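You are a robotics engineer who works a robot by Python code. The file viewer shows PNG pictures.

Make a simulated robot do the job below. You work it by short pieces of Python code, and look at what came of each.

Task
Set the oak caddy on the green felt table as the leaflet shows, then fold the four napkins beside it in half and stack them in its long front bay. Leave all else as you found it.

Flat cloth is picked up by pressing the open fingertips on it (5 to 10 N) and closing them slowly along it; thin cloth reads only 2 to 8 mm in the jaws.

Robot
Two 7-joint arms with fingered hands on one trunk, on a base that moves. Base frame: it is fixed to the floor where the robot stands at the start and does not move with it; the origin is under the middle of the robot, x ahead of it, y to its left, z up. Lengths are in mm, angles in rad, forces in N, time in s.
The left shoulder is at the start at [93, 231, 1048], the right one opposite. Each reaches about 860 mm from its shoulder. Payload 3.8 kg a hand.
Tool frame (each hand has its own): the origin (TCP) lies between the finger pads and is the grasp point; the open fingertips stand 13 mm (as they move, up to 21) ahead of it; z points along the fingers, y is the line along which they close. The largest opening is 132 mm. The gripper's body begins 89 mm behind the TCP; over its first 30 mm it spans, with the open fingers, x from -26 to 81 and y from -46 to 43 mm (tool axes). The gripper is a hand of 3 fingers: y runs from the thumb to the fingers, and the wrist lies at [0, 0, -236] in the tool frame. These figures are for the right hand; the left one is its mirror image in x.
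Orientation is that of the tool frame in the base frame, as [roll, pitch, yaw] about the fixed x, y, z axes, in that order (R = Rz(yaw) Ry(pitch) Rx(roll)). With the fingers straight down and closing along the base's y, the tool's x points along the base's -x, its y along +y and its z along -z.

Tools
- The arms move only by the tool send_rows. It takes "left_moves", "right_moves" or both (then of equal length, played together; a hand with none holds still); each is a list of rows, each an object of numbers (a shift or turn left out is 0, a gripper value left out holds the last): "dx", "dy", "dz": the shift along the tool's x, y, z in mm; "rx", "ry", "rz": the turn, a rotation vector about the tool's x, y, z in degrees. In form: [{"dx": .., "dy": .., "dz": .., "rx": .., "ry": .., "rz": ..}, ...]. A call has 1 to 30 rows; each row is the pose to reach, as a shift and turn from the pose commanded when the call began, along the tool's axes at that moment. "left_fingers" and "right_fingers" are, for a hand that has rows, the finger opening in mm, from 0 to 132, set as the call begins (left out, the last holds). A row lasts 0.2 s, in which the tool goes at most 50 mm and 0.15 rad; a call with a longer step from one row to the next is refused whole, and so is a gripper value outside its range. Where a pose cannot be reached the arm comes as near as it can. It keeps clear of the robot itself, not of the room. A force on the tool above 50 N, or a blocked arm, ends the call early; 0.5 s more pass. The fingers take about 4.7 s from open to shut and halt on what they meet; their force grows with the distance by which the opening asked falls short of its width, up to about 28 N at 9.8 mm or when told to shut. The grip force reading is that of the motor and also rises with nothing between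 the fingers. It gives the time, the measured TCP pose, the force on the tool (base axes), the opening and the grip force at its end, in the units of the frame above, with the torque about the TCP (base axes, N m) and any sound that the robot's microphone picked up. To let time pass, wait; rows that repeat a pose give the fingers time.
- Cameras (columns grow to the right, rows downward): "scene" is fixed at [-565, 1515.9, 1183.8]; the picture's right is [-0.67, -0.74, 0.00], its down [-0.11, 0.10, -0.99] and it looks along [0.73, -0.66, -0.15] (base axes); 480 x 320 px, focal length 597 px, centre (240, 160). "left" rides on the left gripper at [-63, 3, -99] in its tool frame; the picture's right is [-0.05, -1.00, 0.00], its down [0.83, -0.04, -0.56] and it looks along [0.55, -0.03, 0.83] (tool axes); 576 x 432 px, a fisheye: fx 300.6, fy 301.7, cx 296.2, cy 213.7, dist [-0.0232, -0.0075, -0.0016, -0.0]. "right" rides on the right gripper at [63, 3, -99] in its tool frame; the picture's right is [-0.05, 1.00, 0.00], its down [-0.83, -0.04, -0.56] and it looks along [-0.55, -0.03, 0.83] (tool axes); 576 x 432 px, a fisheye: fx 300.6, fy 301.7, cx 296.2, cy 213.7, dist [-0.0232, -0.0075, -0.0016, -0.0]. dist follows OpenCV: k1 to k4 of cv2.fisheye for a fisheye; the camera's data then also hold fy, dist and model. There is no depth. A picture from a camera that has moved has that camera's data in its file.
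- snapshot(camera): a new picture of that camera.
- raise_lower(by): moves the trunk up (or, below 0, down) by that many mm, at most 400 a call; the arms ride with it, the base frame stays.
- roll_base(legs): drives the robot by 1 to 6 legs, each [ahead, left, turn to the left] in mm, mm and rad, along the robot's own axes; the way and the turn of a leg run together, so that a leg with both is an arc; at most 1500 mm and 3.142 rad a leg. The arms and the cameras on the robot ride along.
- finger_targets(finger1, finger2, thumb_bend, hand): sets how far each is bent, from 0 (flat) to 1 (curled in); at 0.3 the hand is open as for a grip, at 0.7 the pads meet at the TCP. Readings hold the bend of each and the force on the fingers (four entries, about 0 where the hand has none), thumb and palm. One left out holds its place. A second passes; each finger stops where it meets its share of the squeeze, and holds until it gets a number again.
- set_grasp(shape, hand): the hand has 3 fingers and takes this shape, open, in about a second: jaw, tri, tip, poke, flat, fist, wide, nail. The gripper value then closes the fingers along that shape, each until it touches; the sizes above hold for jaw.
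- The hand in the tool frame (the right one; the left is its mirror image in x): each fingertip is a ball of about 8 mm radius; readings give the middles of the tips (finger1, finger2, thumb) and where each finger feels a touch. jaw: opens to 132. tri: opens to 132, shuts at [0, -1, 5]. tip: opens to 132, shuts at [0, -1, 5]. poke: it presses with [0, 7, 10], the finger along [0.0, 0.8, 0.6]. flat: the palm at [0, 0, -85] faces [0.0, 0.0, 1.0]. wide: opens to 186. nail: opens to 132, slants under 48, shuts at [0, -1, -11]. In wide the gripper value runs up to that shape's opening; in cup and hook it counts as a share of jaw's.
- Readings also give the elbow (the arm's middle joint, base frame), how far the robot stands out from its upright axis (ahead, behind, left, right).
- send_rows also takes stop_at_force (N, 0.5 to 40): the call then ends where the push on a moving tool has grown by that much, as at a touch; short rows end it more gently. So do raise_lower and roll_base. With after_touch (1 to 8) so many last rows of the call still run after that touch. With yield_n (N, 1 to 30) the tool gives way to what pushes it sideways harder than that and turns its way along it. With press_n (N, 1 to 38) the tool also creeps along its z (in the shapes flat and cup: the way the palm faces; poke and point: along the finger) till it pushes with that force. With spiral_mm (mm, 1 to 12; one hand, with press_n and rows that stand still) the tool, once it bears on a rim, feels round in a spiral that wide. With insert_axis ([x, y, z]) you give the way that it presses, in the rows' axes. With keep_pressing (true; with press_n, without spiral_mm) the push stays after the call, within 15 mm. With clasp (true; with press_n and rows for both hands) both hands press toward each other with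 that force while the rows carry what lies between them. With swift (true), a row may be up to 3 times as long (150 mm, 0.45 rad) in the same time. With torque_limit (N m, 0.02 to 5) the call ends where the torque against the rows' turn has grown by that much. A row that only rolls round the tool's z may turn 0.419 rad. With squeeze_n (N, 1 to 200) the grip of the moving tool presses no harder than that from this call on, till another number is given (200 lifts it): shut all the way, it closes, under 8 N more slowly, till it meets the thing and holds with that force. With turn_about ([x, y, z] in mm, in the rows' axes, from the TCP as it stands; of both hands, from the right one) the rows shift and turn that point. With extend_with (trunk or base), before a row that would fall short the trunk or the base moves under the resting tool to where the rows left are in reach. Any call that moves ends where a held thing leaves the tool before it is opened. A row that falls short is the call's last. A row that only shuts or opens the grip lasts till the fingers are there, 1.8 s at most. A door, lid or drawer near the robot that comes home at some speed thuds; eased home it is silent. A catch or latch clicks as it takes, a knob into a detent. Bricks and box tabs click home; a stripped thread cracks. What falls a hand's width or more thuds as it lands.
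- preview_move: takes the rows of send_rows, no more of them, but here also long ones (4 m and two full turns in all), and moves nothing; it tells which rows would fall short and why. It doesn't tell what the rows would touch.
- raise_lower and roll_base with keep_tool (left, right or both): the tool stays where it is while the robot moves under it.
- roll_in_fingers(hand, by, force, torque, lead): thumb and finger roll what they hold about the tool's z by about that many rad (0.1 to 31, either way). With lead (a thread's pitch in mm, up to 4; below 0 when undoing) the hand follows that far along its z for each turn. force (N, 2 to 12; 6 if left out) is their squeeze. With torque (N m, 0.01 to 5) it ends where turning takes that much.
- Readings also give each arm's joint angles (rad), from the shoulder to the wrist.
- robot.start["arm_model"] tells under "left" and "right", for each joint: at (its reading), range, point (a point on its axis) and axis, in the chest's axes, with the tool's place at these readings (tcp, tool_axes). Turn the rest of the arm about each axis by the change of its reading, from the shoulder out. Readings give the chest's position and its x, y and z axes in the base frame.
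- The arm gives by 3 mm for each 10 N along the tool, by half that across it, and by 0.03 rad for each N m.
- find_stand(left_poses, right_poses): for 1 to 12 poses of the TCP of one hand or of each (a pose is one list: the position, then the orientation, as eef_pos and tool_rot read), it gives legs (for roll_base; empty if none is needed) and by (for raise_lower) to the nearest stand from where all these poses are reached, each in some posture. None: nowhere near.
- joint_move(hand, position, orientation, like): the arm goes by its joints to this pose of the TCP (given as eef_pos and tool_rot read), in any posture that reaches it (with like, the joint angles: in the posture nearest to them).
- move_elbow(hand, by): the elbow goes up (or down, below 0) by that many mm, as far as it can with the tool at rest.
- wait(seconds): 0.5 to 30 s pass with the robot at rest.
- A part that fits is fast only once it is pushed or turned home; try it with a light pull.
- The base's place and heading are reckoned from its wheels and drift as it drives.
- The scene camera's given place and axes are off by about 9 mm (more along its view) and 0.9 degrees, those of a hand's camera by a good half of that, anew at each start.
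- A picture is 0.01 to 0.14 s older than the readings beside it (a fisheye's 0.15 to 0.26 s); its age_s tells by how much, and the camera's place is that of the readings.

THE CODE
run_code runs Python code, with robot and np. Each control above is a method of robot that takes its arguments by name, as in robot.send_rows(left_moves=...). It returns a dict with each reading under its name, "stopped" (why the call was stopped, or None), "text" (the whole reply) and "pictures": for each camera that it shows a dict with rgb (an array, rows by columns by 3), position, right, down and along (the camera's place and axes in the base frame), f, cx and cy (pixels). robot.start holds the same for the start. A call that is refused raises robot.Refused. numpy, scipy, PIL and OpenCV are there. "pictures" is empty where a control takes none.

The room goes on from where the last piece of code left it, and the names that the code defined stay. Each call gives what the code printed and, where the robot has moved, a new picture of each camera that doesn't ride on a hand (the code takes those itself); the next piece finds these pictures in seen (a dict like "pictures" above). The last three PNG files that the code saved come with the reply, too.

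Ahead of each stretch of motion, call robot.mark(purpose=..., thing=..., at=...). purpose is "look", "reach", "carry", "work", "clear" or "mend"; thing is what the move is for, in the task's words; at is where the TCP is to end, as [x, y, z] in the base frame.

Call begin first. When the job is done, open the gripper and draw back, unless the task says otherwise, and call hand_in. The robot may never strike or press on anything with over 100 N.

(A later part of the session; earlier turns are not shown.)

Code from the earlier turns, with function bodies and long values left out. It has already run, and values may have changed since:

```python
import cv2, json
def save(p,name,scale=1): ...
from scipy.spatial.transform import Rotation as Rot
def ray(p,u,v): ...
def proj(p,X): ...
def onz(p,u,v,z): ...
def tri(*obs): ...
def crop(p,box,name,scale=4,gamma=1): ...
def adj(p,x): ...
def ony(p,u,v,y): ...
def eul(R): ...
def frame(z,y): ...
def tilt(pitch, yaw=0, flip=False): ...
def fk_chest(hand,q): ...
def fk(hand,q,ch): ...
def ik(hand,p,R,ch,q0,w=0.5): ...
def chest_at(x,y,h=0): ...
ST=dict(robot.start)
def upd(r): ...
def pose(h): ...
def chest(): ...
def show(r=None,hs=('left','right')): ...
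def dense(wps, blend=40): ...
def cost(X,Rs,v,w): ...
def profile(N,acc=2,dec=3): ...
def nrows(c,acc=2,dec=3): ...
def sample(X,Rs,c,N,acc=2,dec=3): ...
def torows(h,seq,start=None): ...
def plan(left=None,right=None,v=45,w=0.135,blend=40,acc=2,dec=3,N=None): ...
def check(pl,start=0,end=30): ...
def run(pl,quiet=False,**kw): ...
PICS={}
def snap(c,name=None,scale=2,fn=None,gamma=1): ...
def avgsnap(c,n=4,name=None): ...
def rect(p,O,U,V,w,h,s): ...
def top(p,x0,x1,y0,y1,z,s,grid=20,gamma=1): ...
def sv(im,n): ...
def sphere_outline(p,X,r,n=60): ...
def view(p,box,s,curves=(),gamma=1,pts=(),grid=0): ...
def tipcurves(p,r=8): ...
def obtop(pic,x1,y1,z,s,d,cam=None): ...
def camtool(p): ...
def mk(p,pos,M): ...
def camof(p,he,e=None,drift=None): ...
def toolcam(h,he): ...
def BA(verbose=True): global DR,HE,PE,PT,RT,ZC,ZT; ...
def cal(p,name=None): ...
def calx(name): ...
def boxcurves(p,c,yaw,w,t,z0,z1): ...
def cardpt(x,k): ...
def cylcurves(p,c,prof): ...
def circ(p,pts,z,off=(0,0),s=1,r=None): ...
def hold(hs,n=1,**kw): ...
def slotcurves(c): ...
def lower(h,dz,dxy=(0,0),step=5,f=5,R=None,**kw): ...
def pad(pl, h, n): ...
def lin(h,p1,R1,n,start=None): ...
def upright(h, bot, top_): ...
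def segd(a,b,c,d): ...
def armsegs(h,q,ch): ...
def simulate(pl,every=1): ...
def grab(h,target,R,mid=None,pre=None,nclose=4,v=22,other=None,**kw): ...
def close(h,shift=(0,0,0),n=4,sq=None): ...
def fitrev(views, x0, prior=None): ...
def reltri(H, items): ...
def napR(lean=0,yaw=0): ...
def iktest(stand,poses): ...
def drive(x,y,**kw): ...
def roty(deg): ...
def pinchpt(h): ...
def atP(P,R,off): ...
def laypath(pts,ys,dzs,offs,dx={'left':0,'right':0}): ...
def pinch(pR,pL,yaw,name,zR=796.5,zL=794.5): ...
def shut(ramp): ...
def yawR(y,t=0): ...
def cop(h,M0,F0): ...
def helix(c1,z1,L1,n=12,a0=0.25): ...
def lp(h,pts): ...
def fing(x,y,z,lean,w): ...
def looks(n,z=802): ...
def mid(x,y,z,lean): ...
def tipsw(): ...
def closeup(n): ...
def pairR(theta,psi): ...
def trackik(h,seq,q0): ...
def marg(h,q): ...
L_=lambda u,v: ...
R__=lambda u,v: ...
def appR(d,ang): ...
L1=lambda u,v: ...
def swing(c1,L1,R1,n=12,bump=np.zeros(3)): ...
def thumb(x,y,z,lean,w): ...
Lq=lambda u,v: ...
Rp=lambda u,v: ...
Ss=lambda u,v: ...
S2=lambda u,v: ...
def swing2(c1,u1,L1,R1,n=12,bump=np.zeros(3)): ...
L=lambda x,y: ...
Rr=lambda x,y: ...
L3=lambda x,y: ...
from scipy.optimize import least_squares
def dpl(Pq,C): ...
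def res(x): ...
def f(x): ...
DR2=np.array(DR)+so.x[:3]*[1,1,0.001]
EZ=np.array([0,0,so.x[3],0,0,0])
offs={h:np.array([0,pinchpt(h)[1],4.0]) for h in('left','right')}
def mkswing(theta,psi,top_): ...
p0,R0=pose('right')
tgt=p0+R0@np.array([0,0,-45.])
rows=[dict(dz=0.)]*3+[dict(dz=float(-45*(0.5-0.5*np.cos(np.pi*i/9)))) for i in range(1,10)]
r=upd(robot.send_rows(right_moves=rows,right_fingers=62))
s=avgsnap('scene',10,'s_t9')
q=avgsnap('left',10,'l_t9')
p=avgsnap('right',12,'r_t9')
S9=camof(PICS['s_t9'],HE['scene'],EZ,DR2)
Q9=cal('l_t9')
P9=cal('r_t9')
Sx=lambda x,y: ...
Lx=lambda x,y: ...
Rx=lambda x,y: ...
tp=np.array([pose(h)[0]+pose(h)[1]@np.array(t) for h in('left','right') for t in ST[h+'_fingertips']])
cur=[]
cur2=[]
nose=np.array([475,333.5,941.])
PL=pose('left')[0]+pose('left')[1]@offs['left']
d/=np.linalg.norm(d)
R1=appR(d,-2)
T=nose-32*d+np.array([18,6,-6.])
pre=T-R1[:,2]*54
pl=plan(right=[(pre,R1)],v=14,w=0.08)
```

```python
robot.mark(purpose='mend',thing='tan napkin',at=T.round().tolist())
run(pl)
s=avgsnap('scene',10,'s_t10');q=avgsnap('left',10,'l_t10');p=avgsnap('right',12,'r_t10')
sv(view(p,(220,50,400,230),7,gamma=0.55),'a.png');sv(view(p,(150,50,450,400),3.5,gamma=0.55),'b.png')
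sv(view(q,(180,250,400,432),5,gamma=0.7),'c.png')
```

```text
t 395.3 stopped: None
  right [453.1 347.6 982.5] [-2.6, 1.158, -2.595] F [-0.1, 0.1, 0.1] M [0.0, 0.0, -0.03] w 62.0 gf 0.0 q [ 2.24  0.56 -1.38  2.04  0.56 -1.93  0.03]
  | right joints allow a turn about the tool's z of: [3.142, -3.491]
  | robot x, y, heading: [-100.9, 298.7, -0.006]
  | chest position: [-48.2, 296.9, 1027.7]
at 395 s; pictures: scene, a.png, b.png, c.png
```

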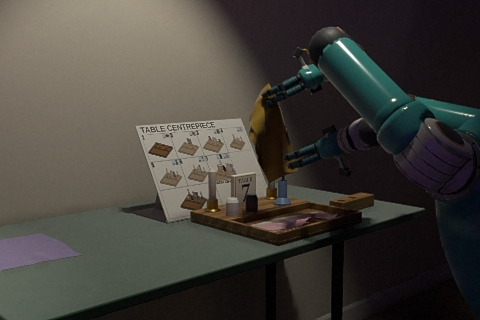

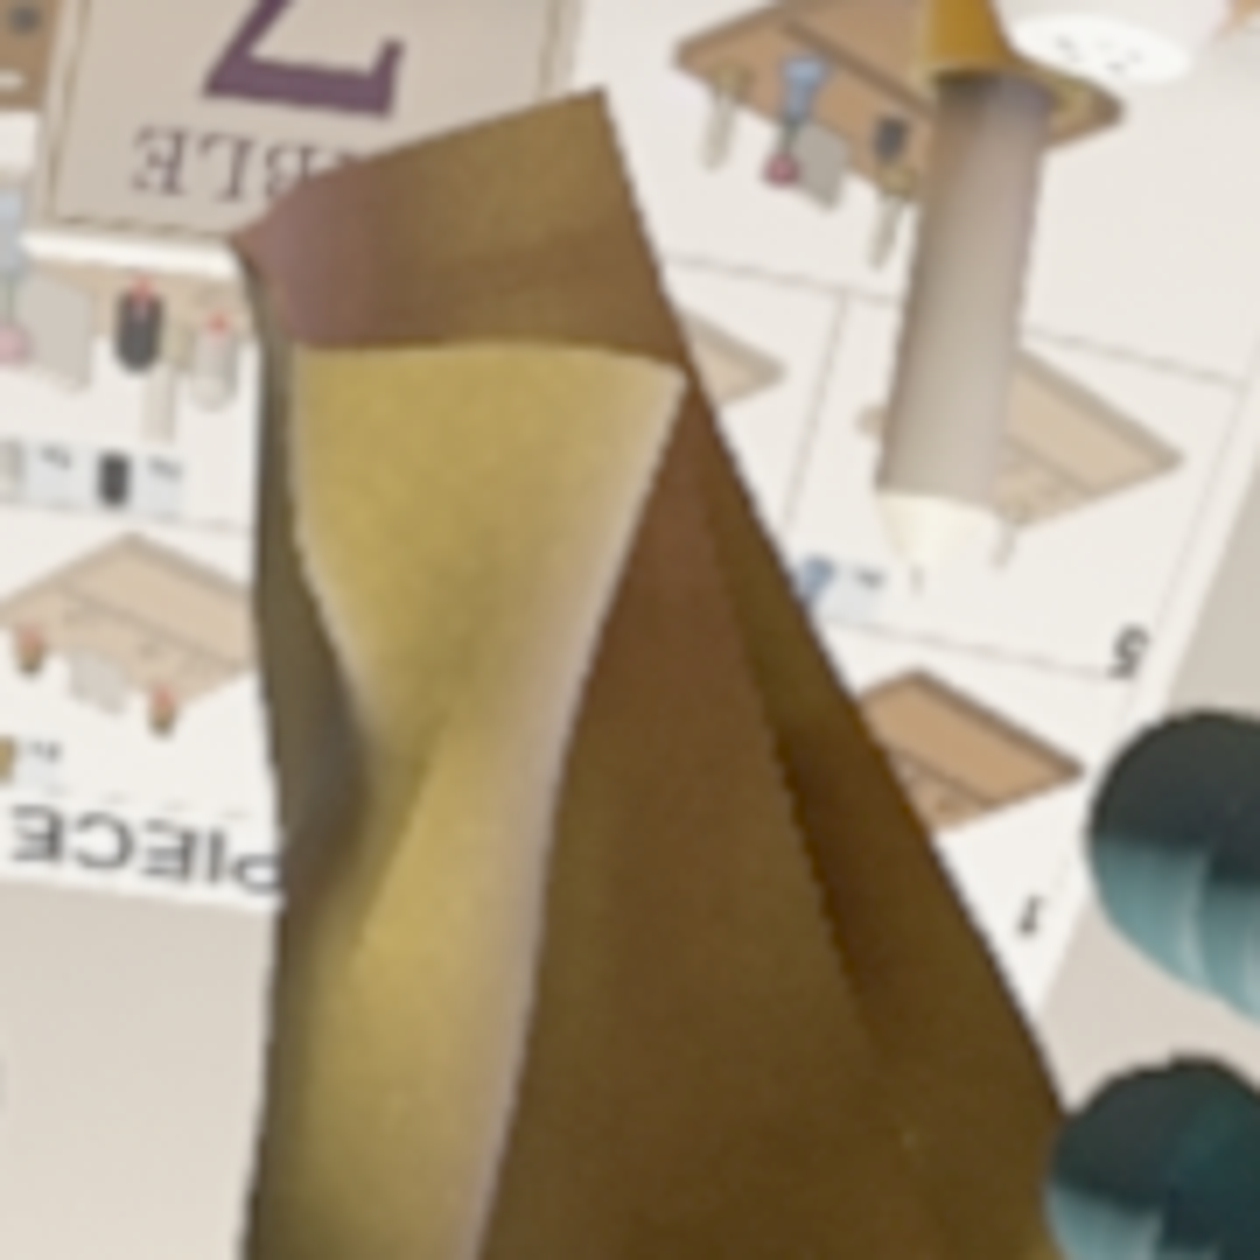

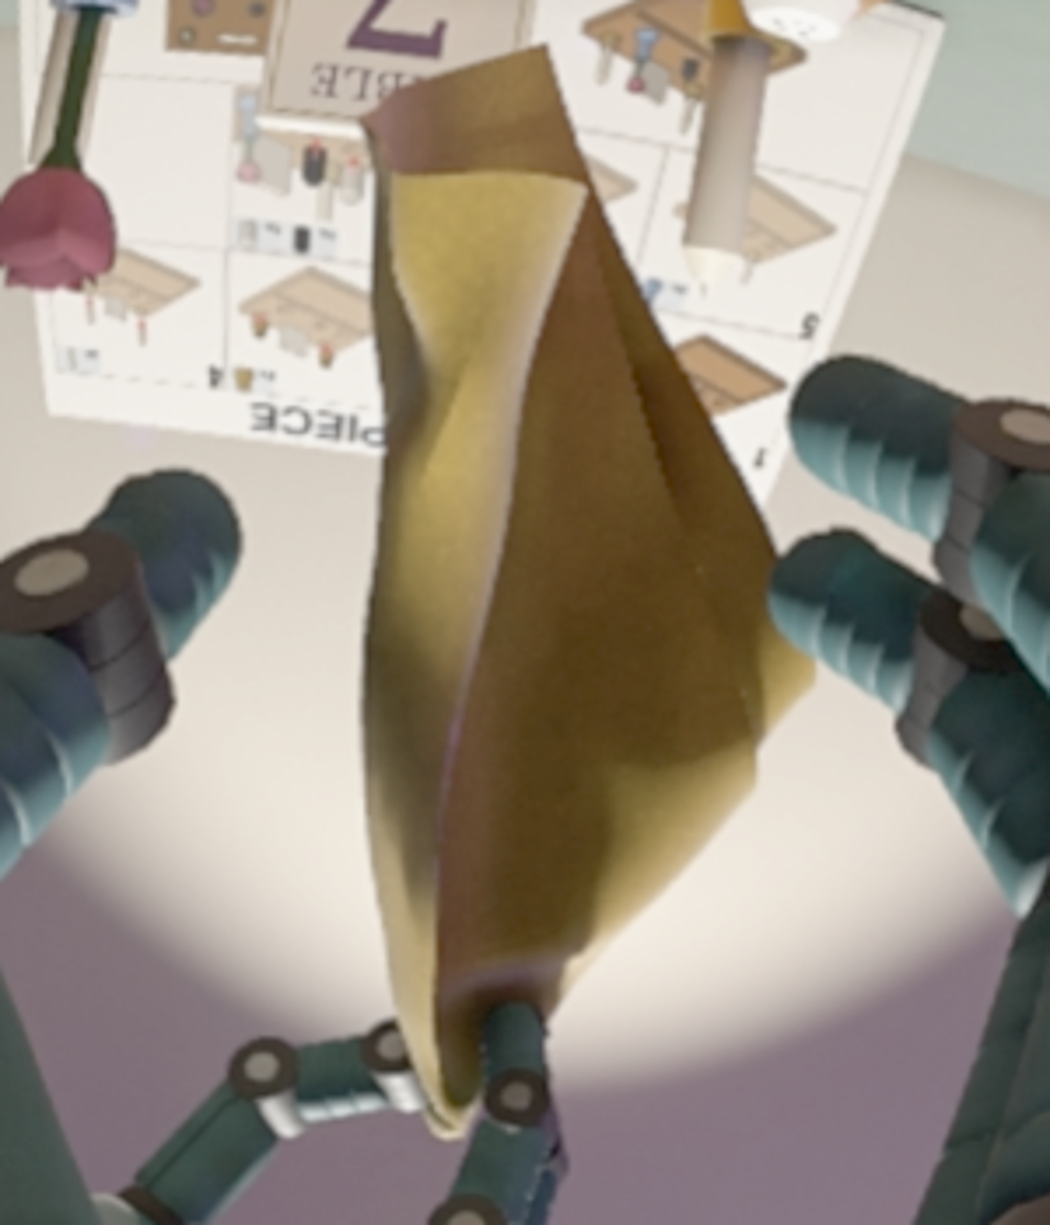

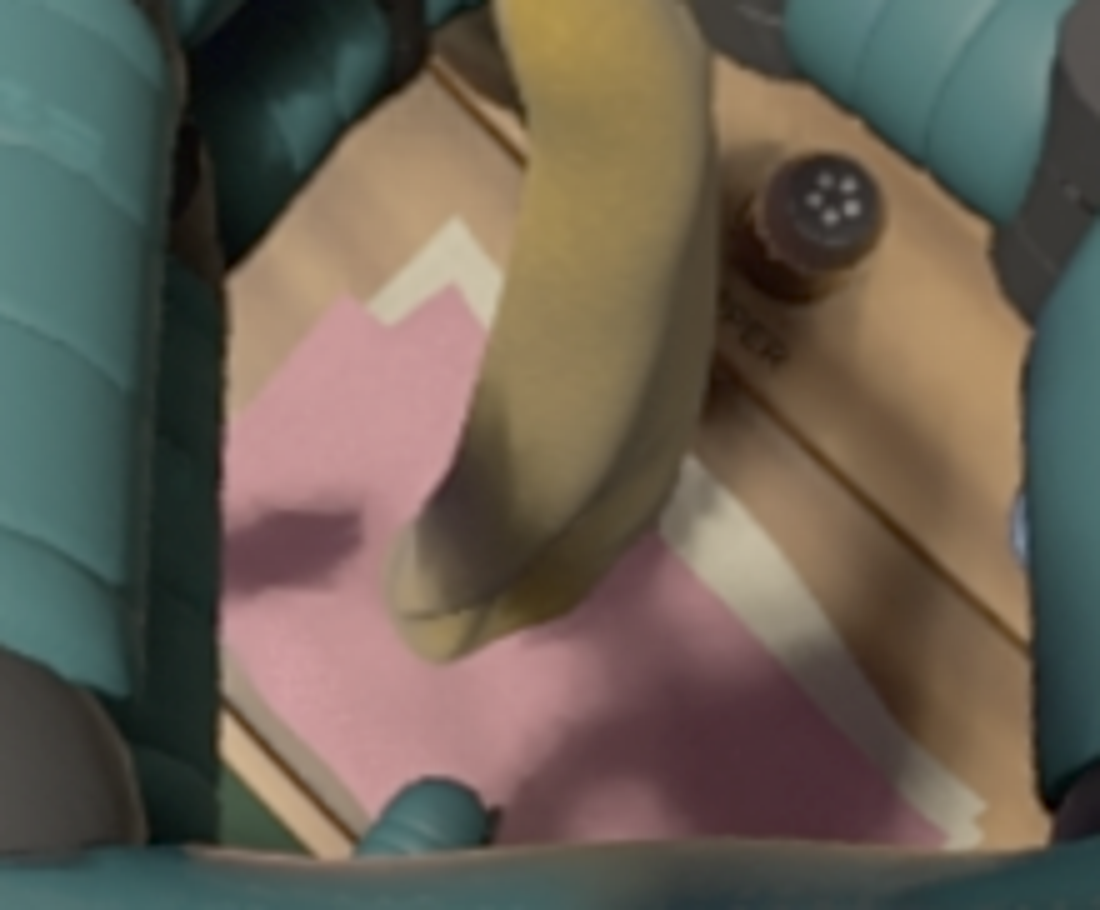

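```python
P10=cal('r_t10');R10=lambda x,y:(220+x/7,50+y/7)
print('far corner',tri((P9,*Rx(248,262)),(P10,*R10(603,90))))
print('turn',tri((P9,*Rx(902,517)),(P10,*R10(685,378))))
print('turn2',tri((P9,*Rx(760,533)),(P10,*R10(295,347))))
e2=[(248,262),(200,305),(155,345),(175,378),(230,393),(300,408),(400,422),(520,443),(620,482),(700,515),(760,533),(830,530),(902,517)]
e3=[(603,90),(510,118),(420,147),(330,177),(280,205),(235,240),(265,285),(295,345),(400,345),(500,340),(600,348),(685,378)]
E2=np.array([Rx(*a) for a in e2]);E3=np.array([R10(*a) for a in e3])
K=np.array([[567,344.5,899],[545,328,910],[527,322,920],[503,322,930],[480,328,941],[476,338,941],[478,353,938]])
sK=np.r_[0,np.cumsum(np.linalg.norm(np.diff(K,axis=0),axis=1))];n=15
X0=np.stack([np.interp(np.linspace(0,sK[-1],n),sK,K[:,i]) for i in range(3)],1)
def res(x):
    X=x.reshape(-1,3);sl=np.linalg.norm(np.diff(X,axis=0),axis=1)
    c2=proj(P9,X);c3=proj(P10,X)
    return np.r_[dpl(E2,c2),dpl(E3,c3),0.5*dpl(c2,E2),0.7*dpl(c3,E3),2*(c2[0]-E2[0]),2*(c3[0]-E3[0]),2*(c3[-1]-E3[-1]),sl-sl.mean(),0.12*np.diff(X,2,axis=0).ravel()]
so=least_squares(res,X0.ravel());X=so.x.reshape(-1,3);sl=np.linalg.norm(np.diff(X,axis=0),axis=1);print('len',sl.sum(),'cost',so.cost)
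pR,RR=pose('right')
for i in range(n): print(i,'s %.0f'%sl[:i].sum(),X[i].round(0),'tool',(RR.T@(X[i]-pR)).round(0),'dist to L pinch %.0f'%np.linalg.norm(X[i]-PL))
Q10=cal('l_t10');S10=camof(PICS['s_t10'],HE['scene'],EZ,DR2)
sv(np.hstack([view(PICS['l_t10'],(230,280,370,410),6,gamma=0.7,pts=proj(Q10,X)),view(PICS['r_t9'],(220,50,360,180),6,gamma=0.6,pts=proj(P9,X))]),'a.png')
im=PICS['r_t10']['rgb'][55:125,245:335].astype(float).mean(2);im=np.clip((im-30)/(75-30),0,1)*255
sv(cv2.resize(im.astype(np.uint8),None,fx=12,fy=12,interpolation=cv2.INTER_CUBIC),'b.png')
sv(view(PICS['s_t9'],(245,150,315,195),16,gamma=0.5,pts=proj(S10,X)),'c.png')
```

```text
far corner (array([564.47, 342.7 , 898.58]), [0.4, 0.4])
turn (array([489.73, 351.54, 937.59]), [0.6, 0.6])
turn2 (array([479.83, 325.32, 942.13]), [0.5, 0.5])
len 137.76132069445015 cost 6.526285463547031
0 s 0 [564. 343. 899.] tool [ 40.   8. 134.] dist to L pinch 233
1 s 10 [558. 337. 903.] tool [ 39.   1. 126.] dist to L pinch 229
2 s 20 [553. 330. 908.] tool [ 38.  -6. 120.] dist to L pinch 225
3 s 29 [549. 322. 913.] tool [ 36. -14. 115.] dist to L pinch 221
4 s 39 [542. 318. 917.] tool [ 35. -19. 107.] dist to L pinch 218
5 s 49 [534. 315. 922.] tool [ 35. -22.  97.] dist to L pinch 215
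6 s 59 [524. 315. 925.] tool [ 35. -23.  88.] dist to L pinch 213
7 s 69 [515. 315. 928.] tool [ 35. -23.  78.] dist to L pinch 211
8 s 78 [506. 316. 931.] tool [ 36. -22.  68.] dist to L pinch 209
9 s 88 [497. 319. 934.] tool [ 35. -20.  59.] dist to L pinch 208
10 s 98 [489. 323. 938.] tool [ 33. -17.  49.] dist to L pinch 205
11 s 108 [480. 326. 942.] tool [ 32. -14.  40.] dist to L pinch 203
12 s 118 [478. 335. 940.] tool [33. -4. 39.] dist to L pinch 203
13 s 128 [483. 344. 938.] tool [31.  4. 44.] dist to L pinch 202
14 s 138 [490. 352. 938.] tool [27. 12. 49.] dist to L pinch 199
at 395 s; pictures: a.png, b.png, c.png
```

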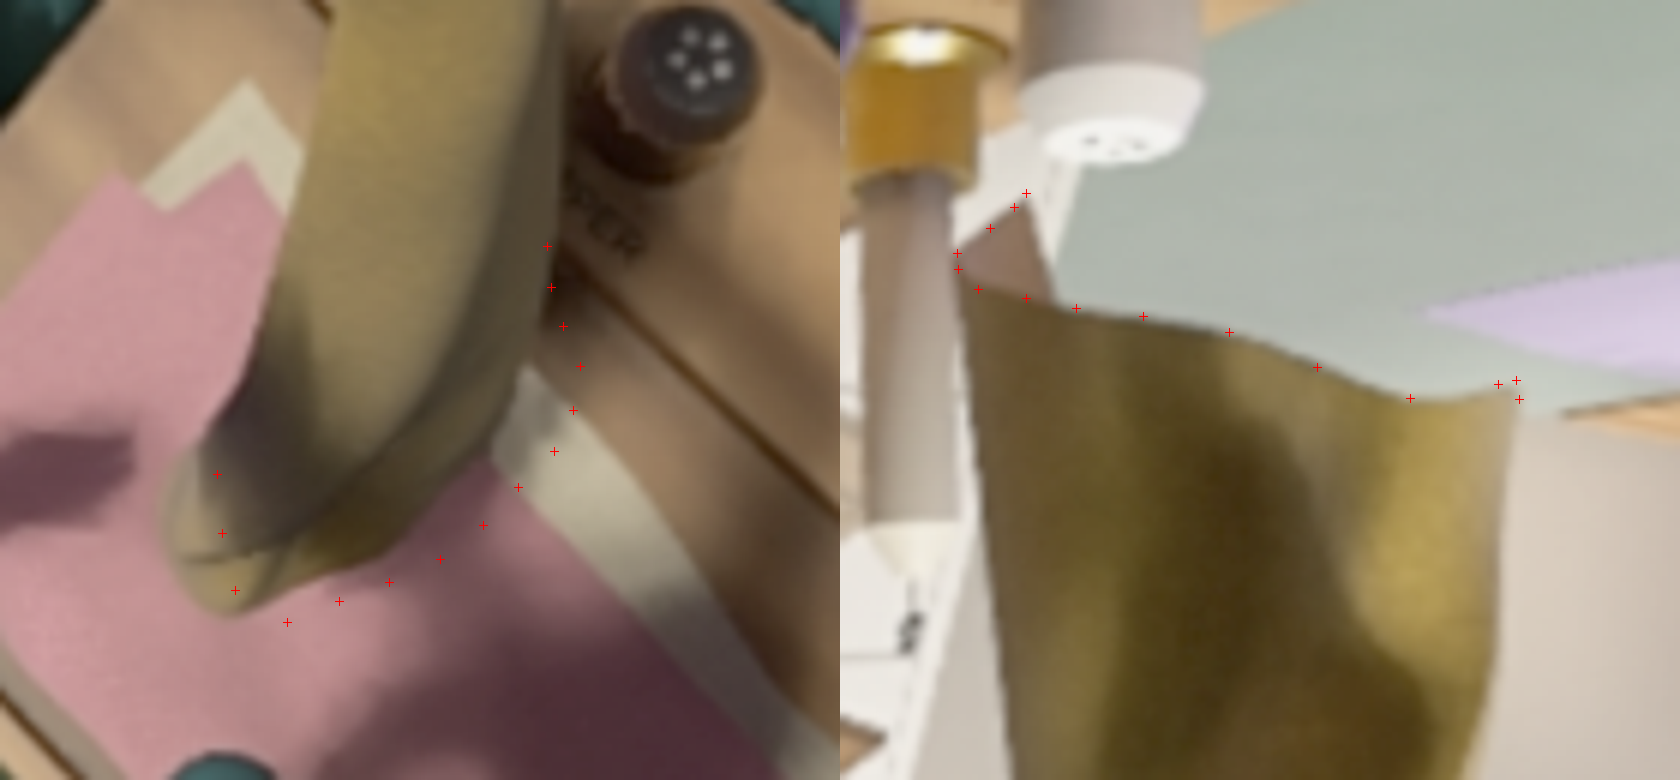

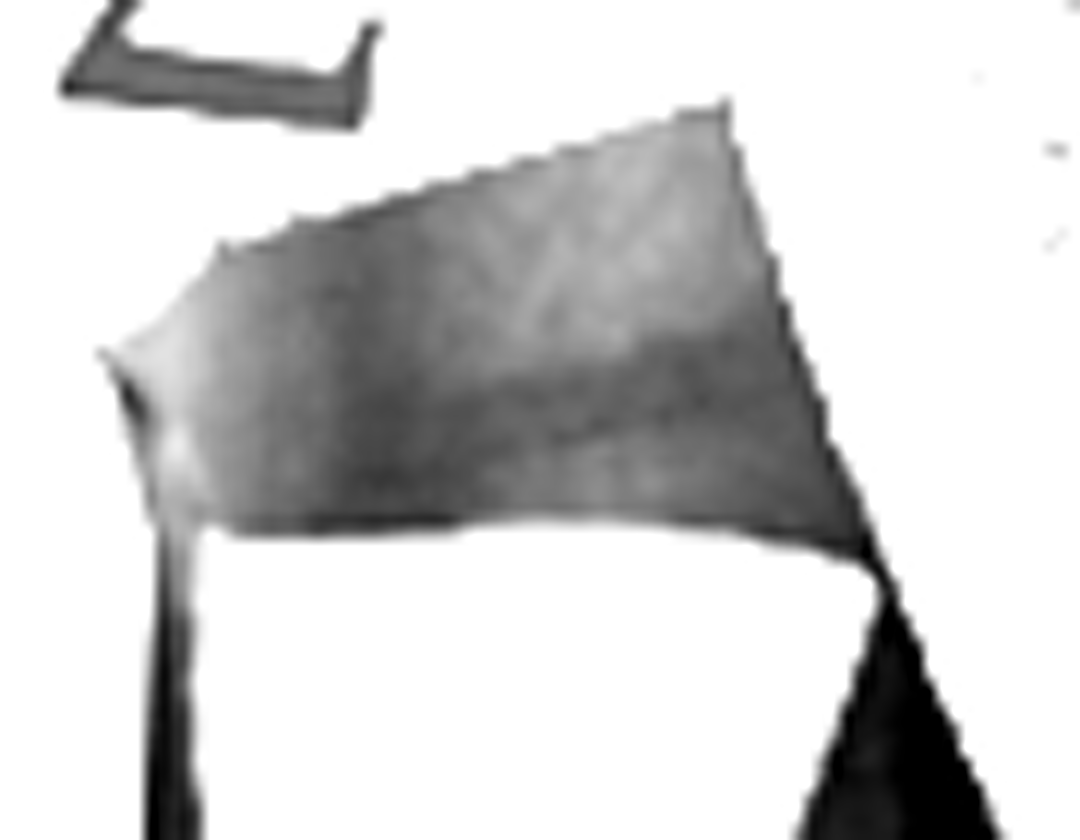

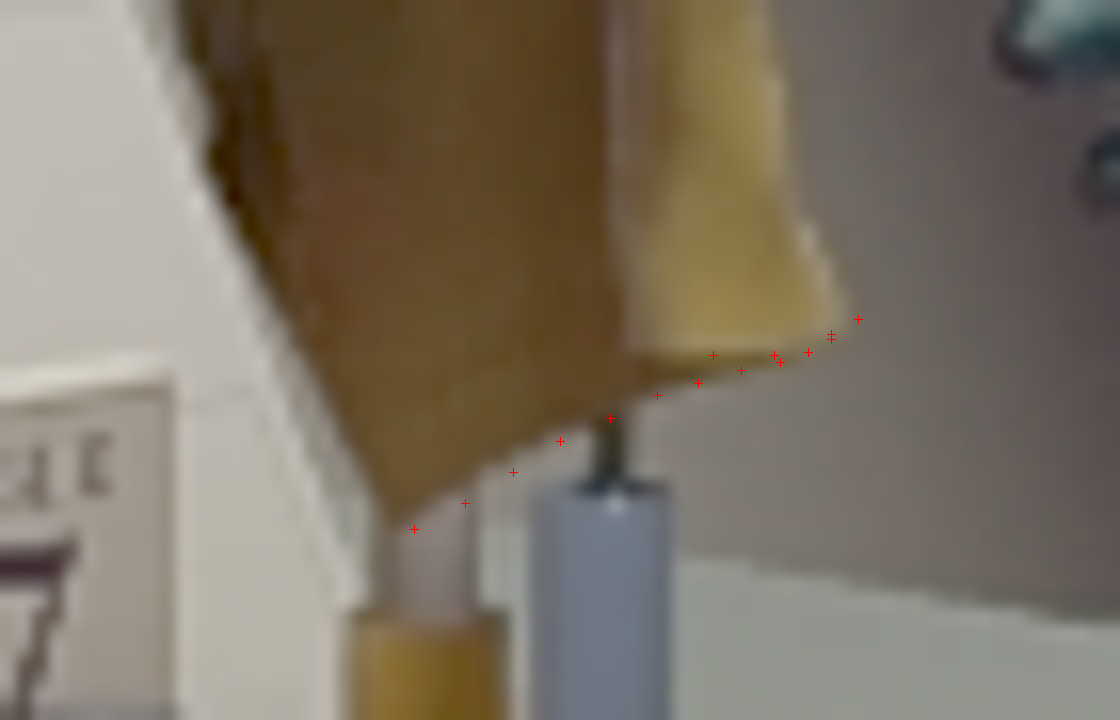

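```python
T=pR+RR@np.array([3,-6,52.]);R2=RR@Rot.from_euler('x',np.radians(6)).as_matrix()
print(np.degrees(np.arctan2(RR[1,2],RR[0,2])),np.degrees(np.arctan2(R2[1,2],R2[0,2])))
pl=plan(right=[(T,R2)],v=10,w=0.06);simulate(pl,4);r=check(pl)
if 'every row is in reach' in r['text'] and np.arctan2(R2[1,2],R2[0,2])<np.arctan2(RR[1,2],RR[0,2]):
    robot.mark(purpose='mend',thing='tan napkin',at=T.round().tolist());run(pl)
    s=avgsnap('scene',10,'s_t11');q=avgsnap('left',10,'l_t11');p=avgsnap('right',12,'r_t11')
    sv(view(p,(130,30,470,400),3.3,gamma=0.5,pts=proj(cal('r_t11'),X)),'a.png');sv(view(q,(180,270,400,432),6,gamma=0.7),'c.png')
```

```text
-1.977975793966094 -8.156754559355015
0 gap 186  r [456. 347. 981.] e0 elb[ 317.   70. 1089.] q[ 2.2  0.6 -1.4  2.   0.6 -1.9  0. ]
4 gap 182  r [488. 342. 968.] e0 elb[ 318.   74. 1081.] q[ 2.2  0.5 -1.4  1.9  0.5 -1.9  0. ]
7 gap 183  r [501. 339. 963.] e0 elb[ 318.   77. 1078.] q[ 2.2  0.5 -1.4  1.9  0.5 -1.9  0. ]
rows 8 preview: every row is in reach
right fingertips at the last pose, as now bent (base frame): [[504.0, 375.0, 941.0], [512.0, 380.0, 963.0], [503.0, 301.0, 971.0]]
t 397.2 stopped: None
  right [501.1 340.3 963.4] [-2.517, 1.157, -2.611] F [-0.2, 0.5, 0.2] M [-0.02, 0.01, -0.08] w 62.0 gf 0.2 q [ 2.25  0.53 -1.49  1.86  0.53 -1.84  0.05]
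  | right joints allow a turn about the tool's z of: [4.363, -3.491]
  | robot x, y, heading: [-100.9, 298.7, -0.006]
  | chest position: [-48.6, 296.9, 1030.0]
at 397 s; pictures: scene, a.png, c.png
```

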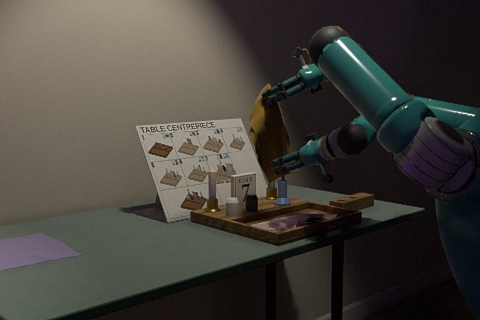

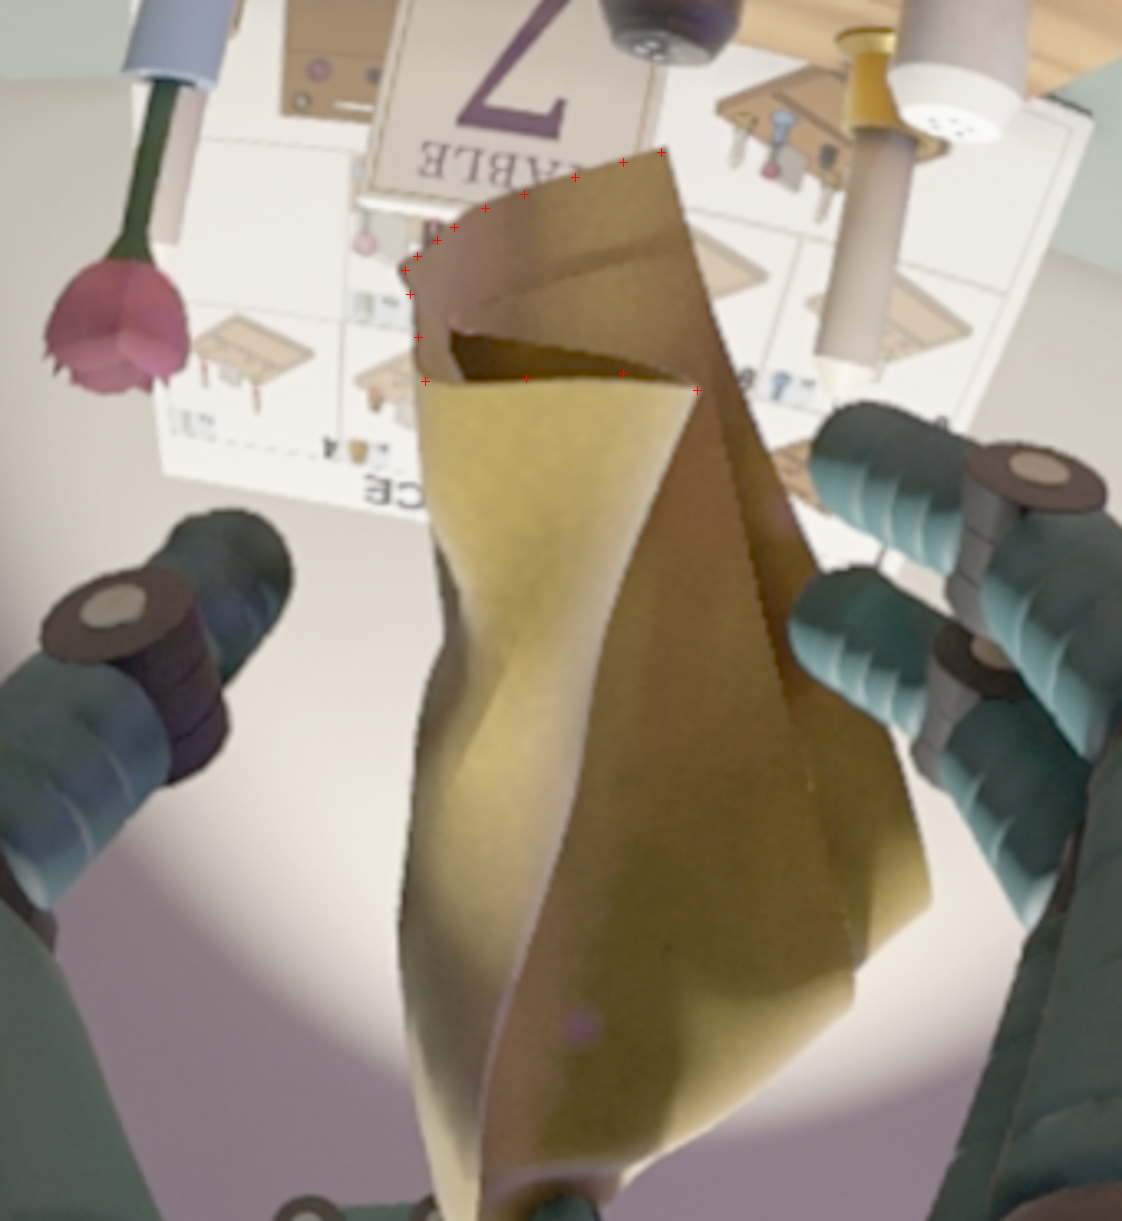

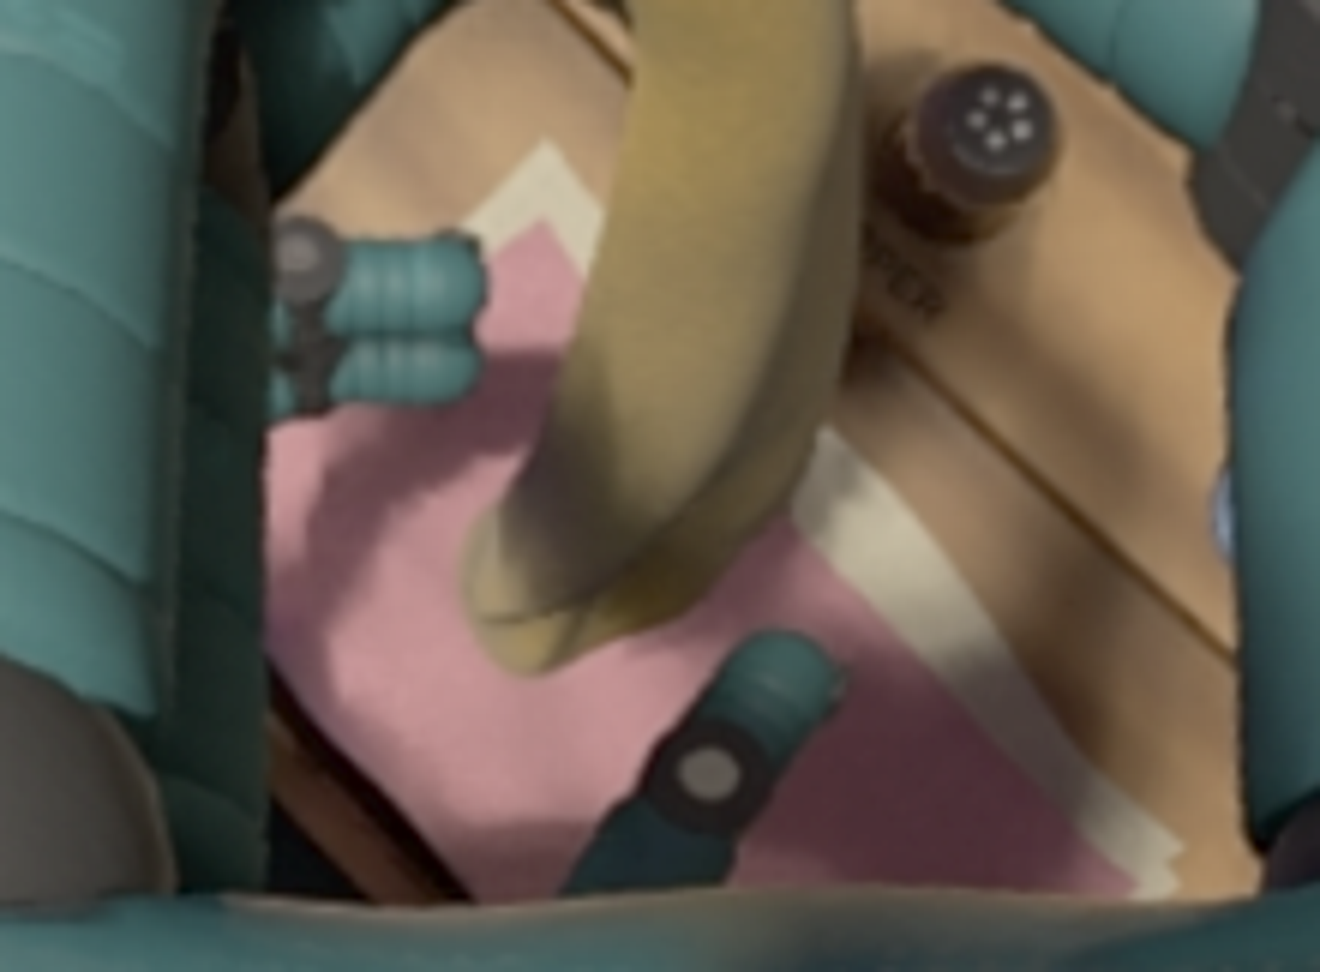

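```python
robot.mark(purpose='mend',thing='tan napkin',at=T.round().tolist())
rows=[dict(dz=1.,rx=2.),dict(dz=2.,rx=4.5),dict(dz=3.,rx=6.5)]+[dict(dz=3.,rx=7.)]*12
r=upd(robot.send_rows(right_moves=rows,right_fingers=0,squeeze_n=22));show(r)
print(ST['right_fingertips'],ST['right_finger forces'])
s=avgsnap('scene',10,'s_t12');q=avgsnap('left',10,'l_t12');p=avgsnap('right',12,'r_t12')
sv(view(p,(130,30,470,400),3.3,gamma=0.5),'a.png');sv(view(q,(180,270,400,432),6,gamma=0.7),'c.png');sv(view(s,(235,75,325,195),10,gamma=0.55),'b.png')
```

```text
t 400.8 stopped: None
  left [ 542.1  373.5 1129.7] [-3.138, 1.112, -2.37] F [-0.4, 0.2, 0.1] M [-0.06, 0.0, -0.07] w 0.0 gf 21.4 q [ 2.77  0.56 -1.8   1.3  -1.88  1.85  0.26]
  right [503.7 340.  962.3] [-2.379, 1.157, -2.597] F [-0.3, 0.3, 0.2] M [-0.01, -0.02, -0.05] w 0.0 gf 22.3 q [ 2.26  0.44 -1.51  1.75  0.54 -1.94  0.05]
  | right joints allow a turn about the tool's z of: [2.967, -3.491]
  | robot x, y, heading: [-100.9, 298.7, -0.006]
  | chest position: [-48.6, 296.8, 1030.0]
[[12.3, 4.5, 6.3], [-12.0, 6.7, 6.8], [-0.3, -8.1, 4.9]] [0.1, 0.0, 0.0, 0.1, 0.0, 0.0]
at 402 s; pictures: scene, a.png, c.png, b.png
```

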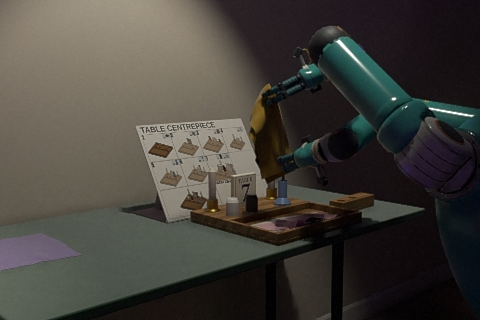

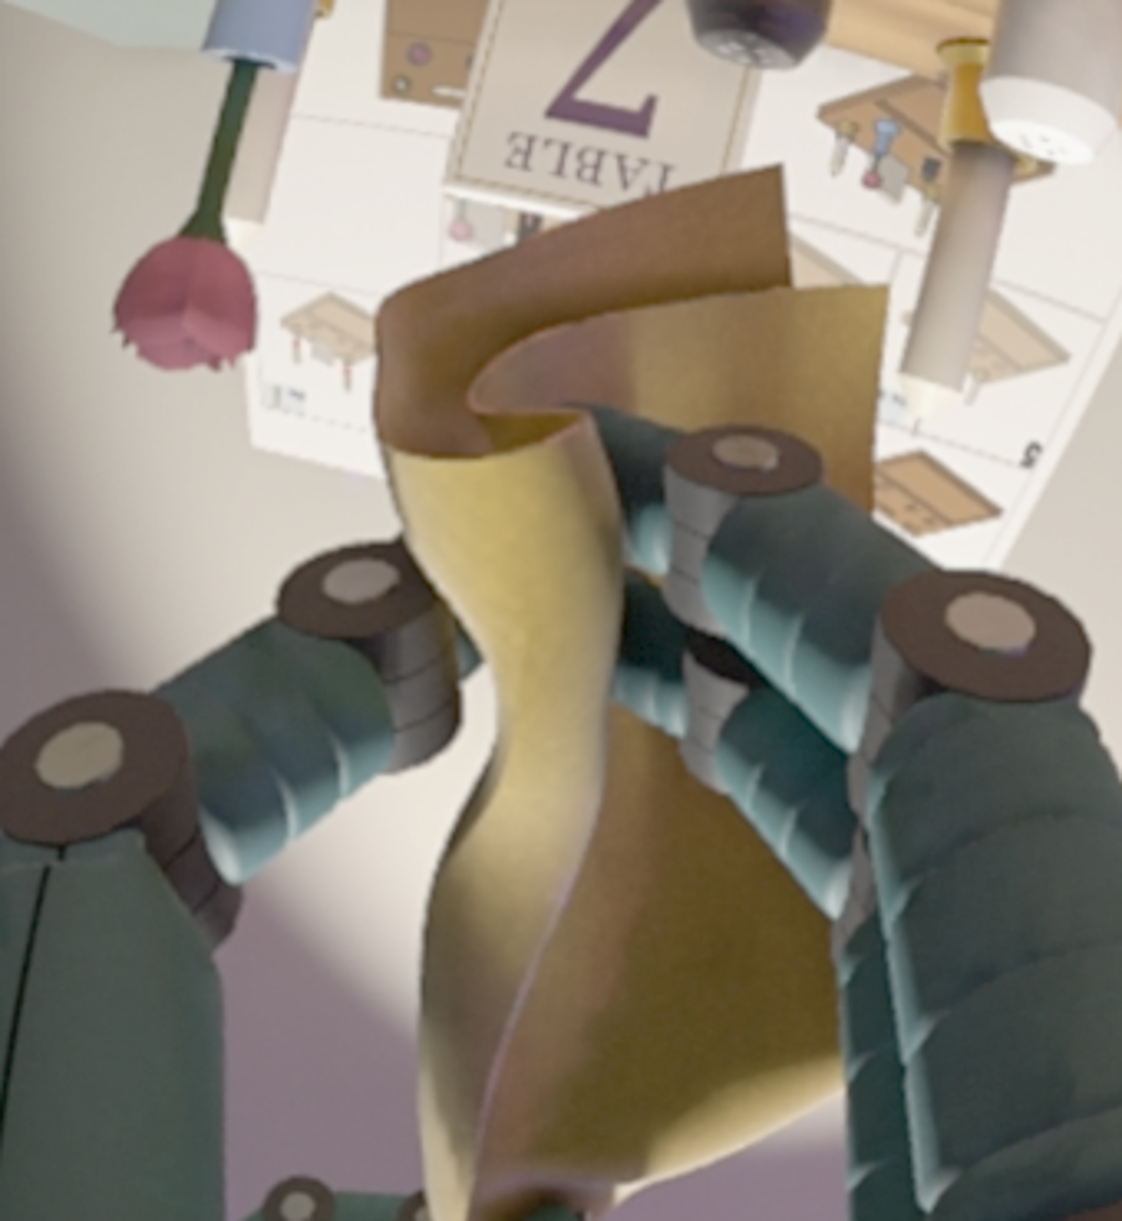

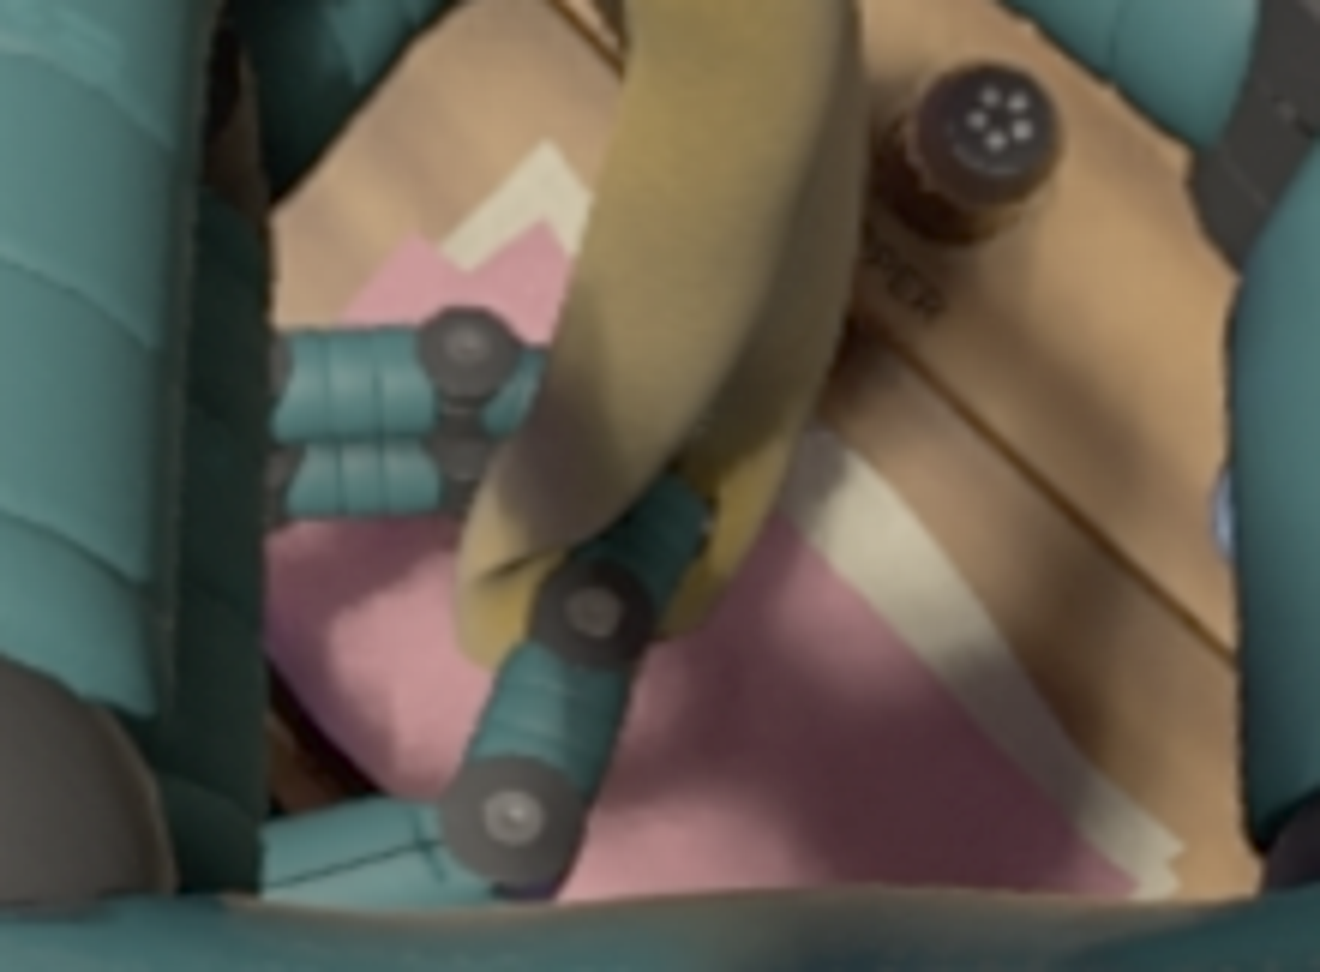

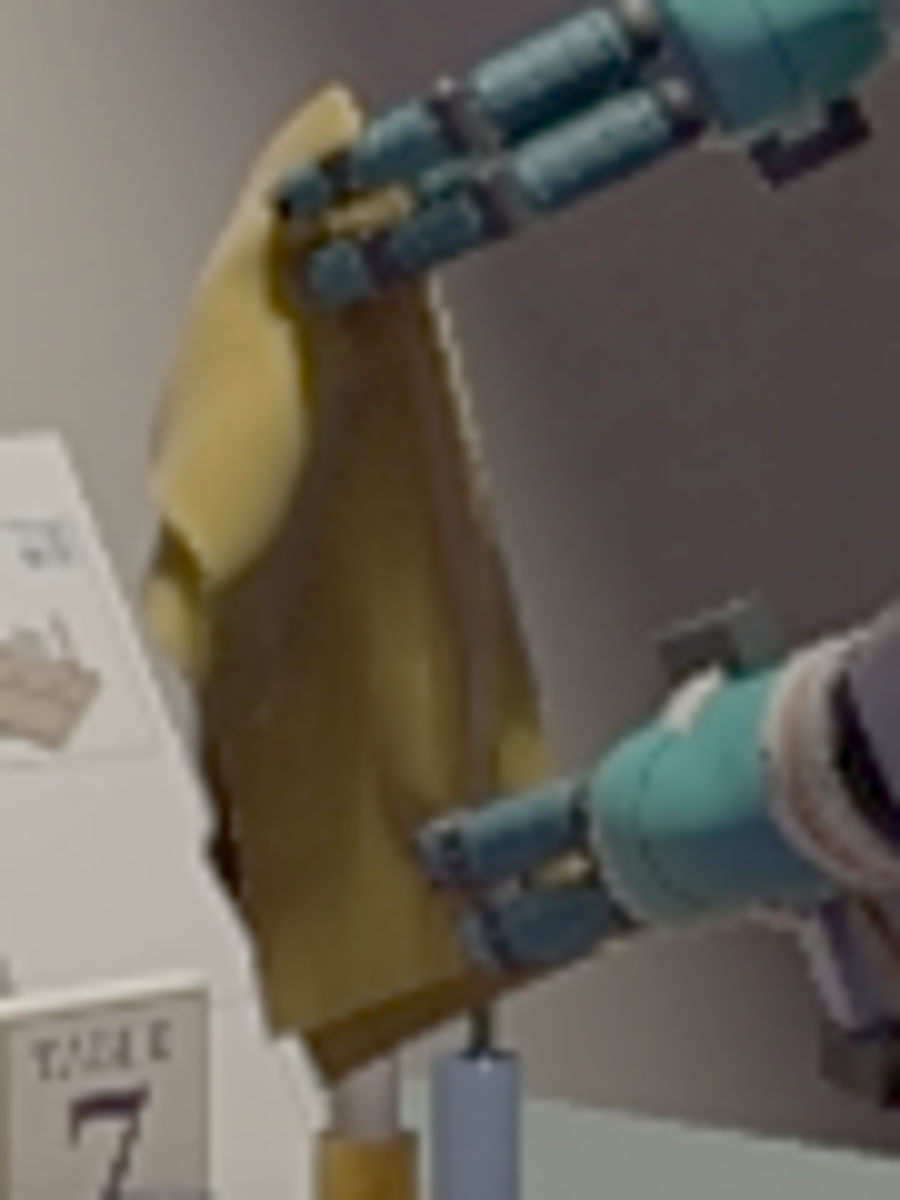

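```python
P12=cal('r_t12');S12=camof(PICS['s_t12'],HE['scene'],EZ,DR2);R12=lambda x,y:(130+x/3.3,30+y/3.3)
cf=tri((P12,*R12(780,165)),(S12,*Sx(325,1082)));cn=tri((P12,*R12(888,287)),(S12,*Sx(273,1033)));print(cf,cn,np.linalg.norm(cf[0]-cn[0]))
offs={h:np.array([0,pinchpt(h)[1],4.0]) for h in('left','right')}
P={h:pose(h)[0]+pose(h)[1]@offs[h] for h in offs}
L0=np.linalg.norm(P['left']-P['right']);print(P,L0,[np.linalg.norm(c[0]-P['right']) for c in(cf,cn)])
W=swing((535,303,935),L0-1,napR(8),bump=np.array([-12,0,8.]))
pl=plan(left=W['left'],right=W['right'],v=22,w=0.1,blend=8)
Ls=[np.linalg.norm((a[0]+a[1]@offs['left'])-(b[0]+b[1]@offs['right'])) for a,b in zip(pl['left'],pl['right'])];print(np.round(Ls,1))
simulate(pl,3);check(pl)
rose=np.array([630,228,948.])
for a in pl['right'][::2]:
    print(a[0].round(),'rose dist: thumb knuckle %.0f tcp %.0f cam %.0f'%tuple(np.linalg.norm(a[0]+a[1]@np.array(o)-rose) for o in([0,-48,-42],[0,0,0],[63,3,-99])))
```

```text
(array([567.66, 352.59, 897.81]), [1.2, 1.2]) (array([565.44, 375.71, 914.12]), [1.6, 1.6]) 28.37819129711498
{'left': array([ 544.96,  375.7 , 1127.93]), 'right': array([507.19, 337.83, 961.48])} 174.82891355886153 [np.float64(89.0485014418447), np.float64(84.09445524449411)]
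[174.6 174.5 174.4 174.4 174.3 174.3 174.2 174.2 174.1 174.1 174.  174.  173.9 173.8 173.8 173.8 173.7 173.7 173.6 173.7 173.8]
0 gap 185  l [ 541.  375. 1128.] e0 elb[ 253.  493. 1242.] q[ 2.8  0.6 -1.8  1.3 -1.9  1.9  0.3] r [503. 337. 961.] e0 elb[ 315.   99. 1089.] q[ 2.3  0.5 -1.5  1.8  0.6 -1.9  0. ]
3 gap 174  l [ 537.  383. 1110.] e0 elb[ 259.  503. 1235.] q[ 2.7  0.6 -1.7  1.3 -1.8  1.9  0.4] r [501. 313. 955.] e0 elb[ 313.   44. 1104.] q[ 2.3  0.6 -1.5  1.9  0.7 -1.8 -0.2]
6 gap 164  l [ 532.  391. 1086.] e0 elb[ 267.  519. 1225.] q[ 2.7  0.6 -1.7  1.2 -1.7  1.9  0.5] r [500. 287. 950.] e0 elb[ 302.  -11. 1117.] q[ 2.3  0.8 -1.4  2.   0.8 -1.6 -0.5]
9 gap 159  l [ 529.  396. 1057.] e0 elb[ 275.  538. 1212.] q[ 2.6  0.7 -1.6  1.2 -1.6  1.8  0.6] r [503. 264. 947.] e0 elb[ 288.  -48. 1126.] q[ 2.3  0.9 -1.4  2.   1.1 -1.4 -0.9]
12 gap 155  l [ 529.  398. 1023.] e0 elb[ 284.  560. 1194.] q[ 2.6  0.7 -1.6  1.2 -1.5  1.8  0.7] r [509. 245. 945.] e0 elb[ 282.  -60. 1129.] q[ 2.3  1.  -1.4  1.8  1.3 -1.4 -1.3]
15 gap 158  l [530. 397. 985.] e0 elb[ 291.  582. 1172.] q[ 2.5  0.8 -1.5  1.2 -1.4  1.7  0.8] r [519. 229. 942.] e0 elb[ 288.  -47. 1127.] q[ 2.3  0.9 -1.3  1.6  1.5 -1.4 -1.7]
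18 gap 170  l [533. 392. 949.] e0 elb[ 296.  601. 1149.] q[ 2.4  0.8 -1.5  1.3 -1.4  1.6  0.9] r [530. 218. 940.] e0 elb[ 299.  -15. 1125.] q[ 2.3  0.8 -1.4  1.3  1.7 -1.6 -2.1]
20 gap 174  l [534. 390. 939.] e0 elb[ 297.  607. 1142.] q[ 2.3  0.9 -1.5  1.3 -1.4  1.6  0.9] r [533. 216. 939.] e0 elb[ 302.   -2. 1125.] q[ 2.3  0.8 -1.4  1.2  1.7 -1.6 -2.2]
rows 21 preview: every row is in reach
left fingertips at the last pose, as now bent (base frame): [[530.0, 403.0, 933.0], [530.0, 379.0, 931.0], [541.0, 391.0, 934.0]]
right fingertips at the last pose, as now bent (base frame): [[530.0, 204.0, 932.0], [527.0, 228.0, 930.0], [542.0, 216.0, 935.0]]
[503. 337. 961.] rose dist: thumb knuckle 191 tcp 168 cam 269
[501. 322. 957.] rose dist: thumb knuckle 181 tcp 159 cam 261
[500. 304. 953.] rose dist: thumb knuckle 169 tcp 151 cam 252
[500. 287. 950.] rose dist: thumb knuckle 157 tcp 143 cam 243
[501. 272. 948.] rose dist: thumb knuckle 145 tcp 136 cam 234
[505. 257. 946.] rose dist: thumb knuckle 133 tcp 129 cam 223
[509. 245. 945.] rose dist: thumb knuckle 119 tcp 122 cam 211
[516. 234. 943.] rose dist: thumb knuckle 104 tcp 115 cam 198
[523. 225. 941.] rose dist: thumb knuckle 88 tcp 107 cam 183
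[530. 218. 940.] rose dist: thumb knuckle 75 tcp 101 cam 169
[533. 216. 939.] rose dist: thumb knuckle 69 tcp 98 cam 162
at 402 s; pictures: scene
```

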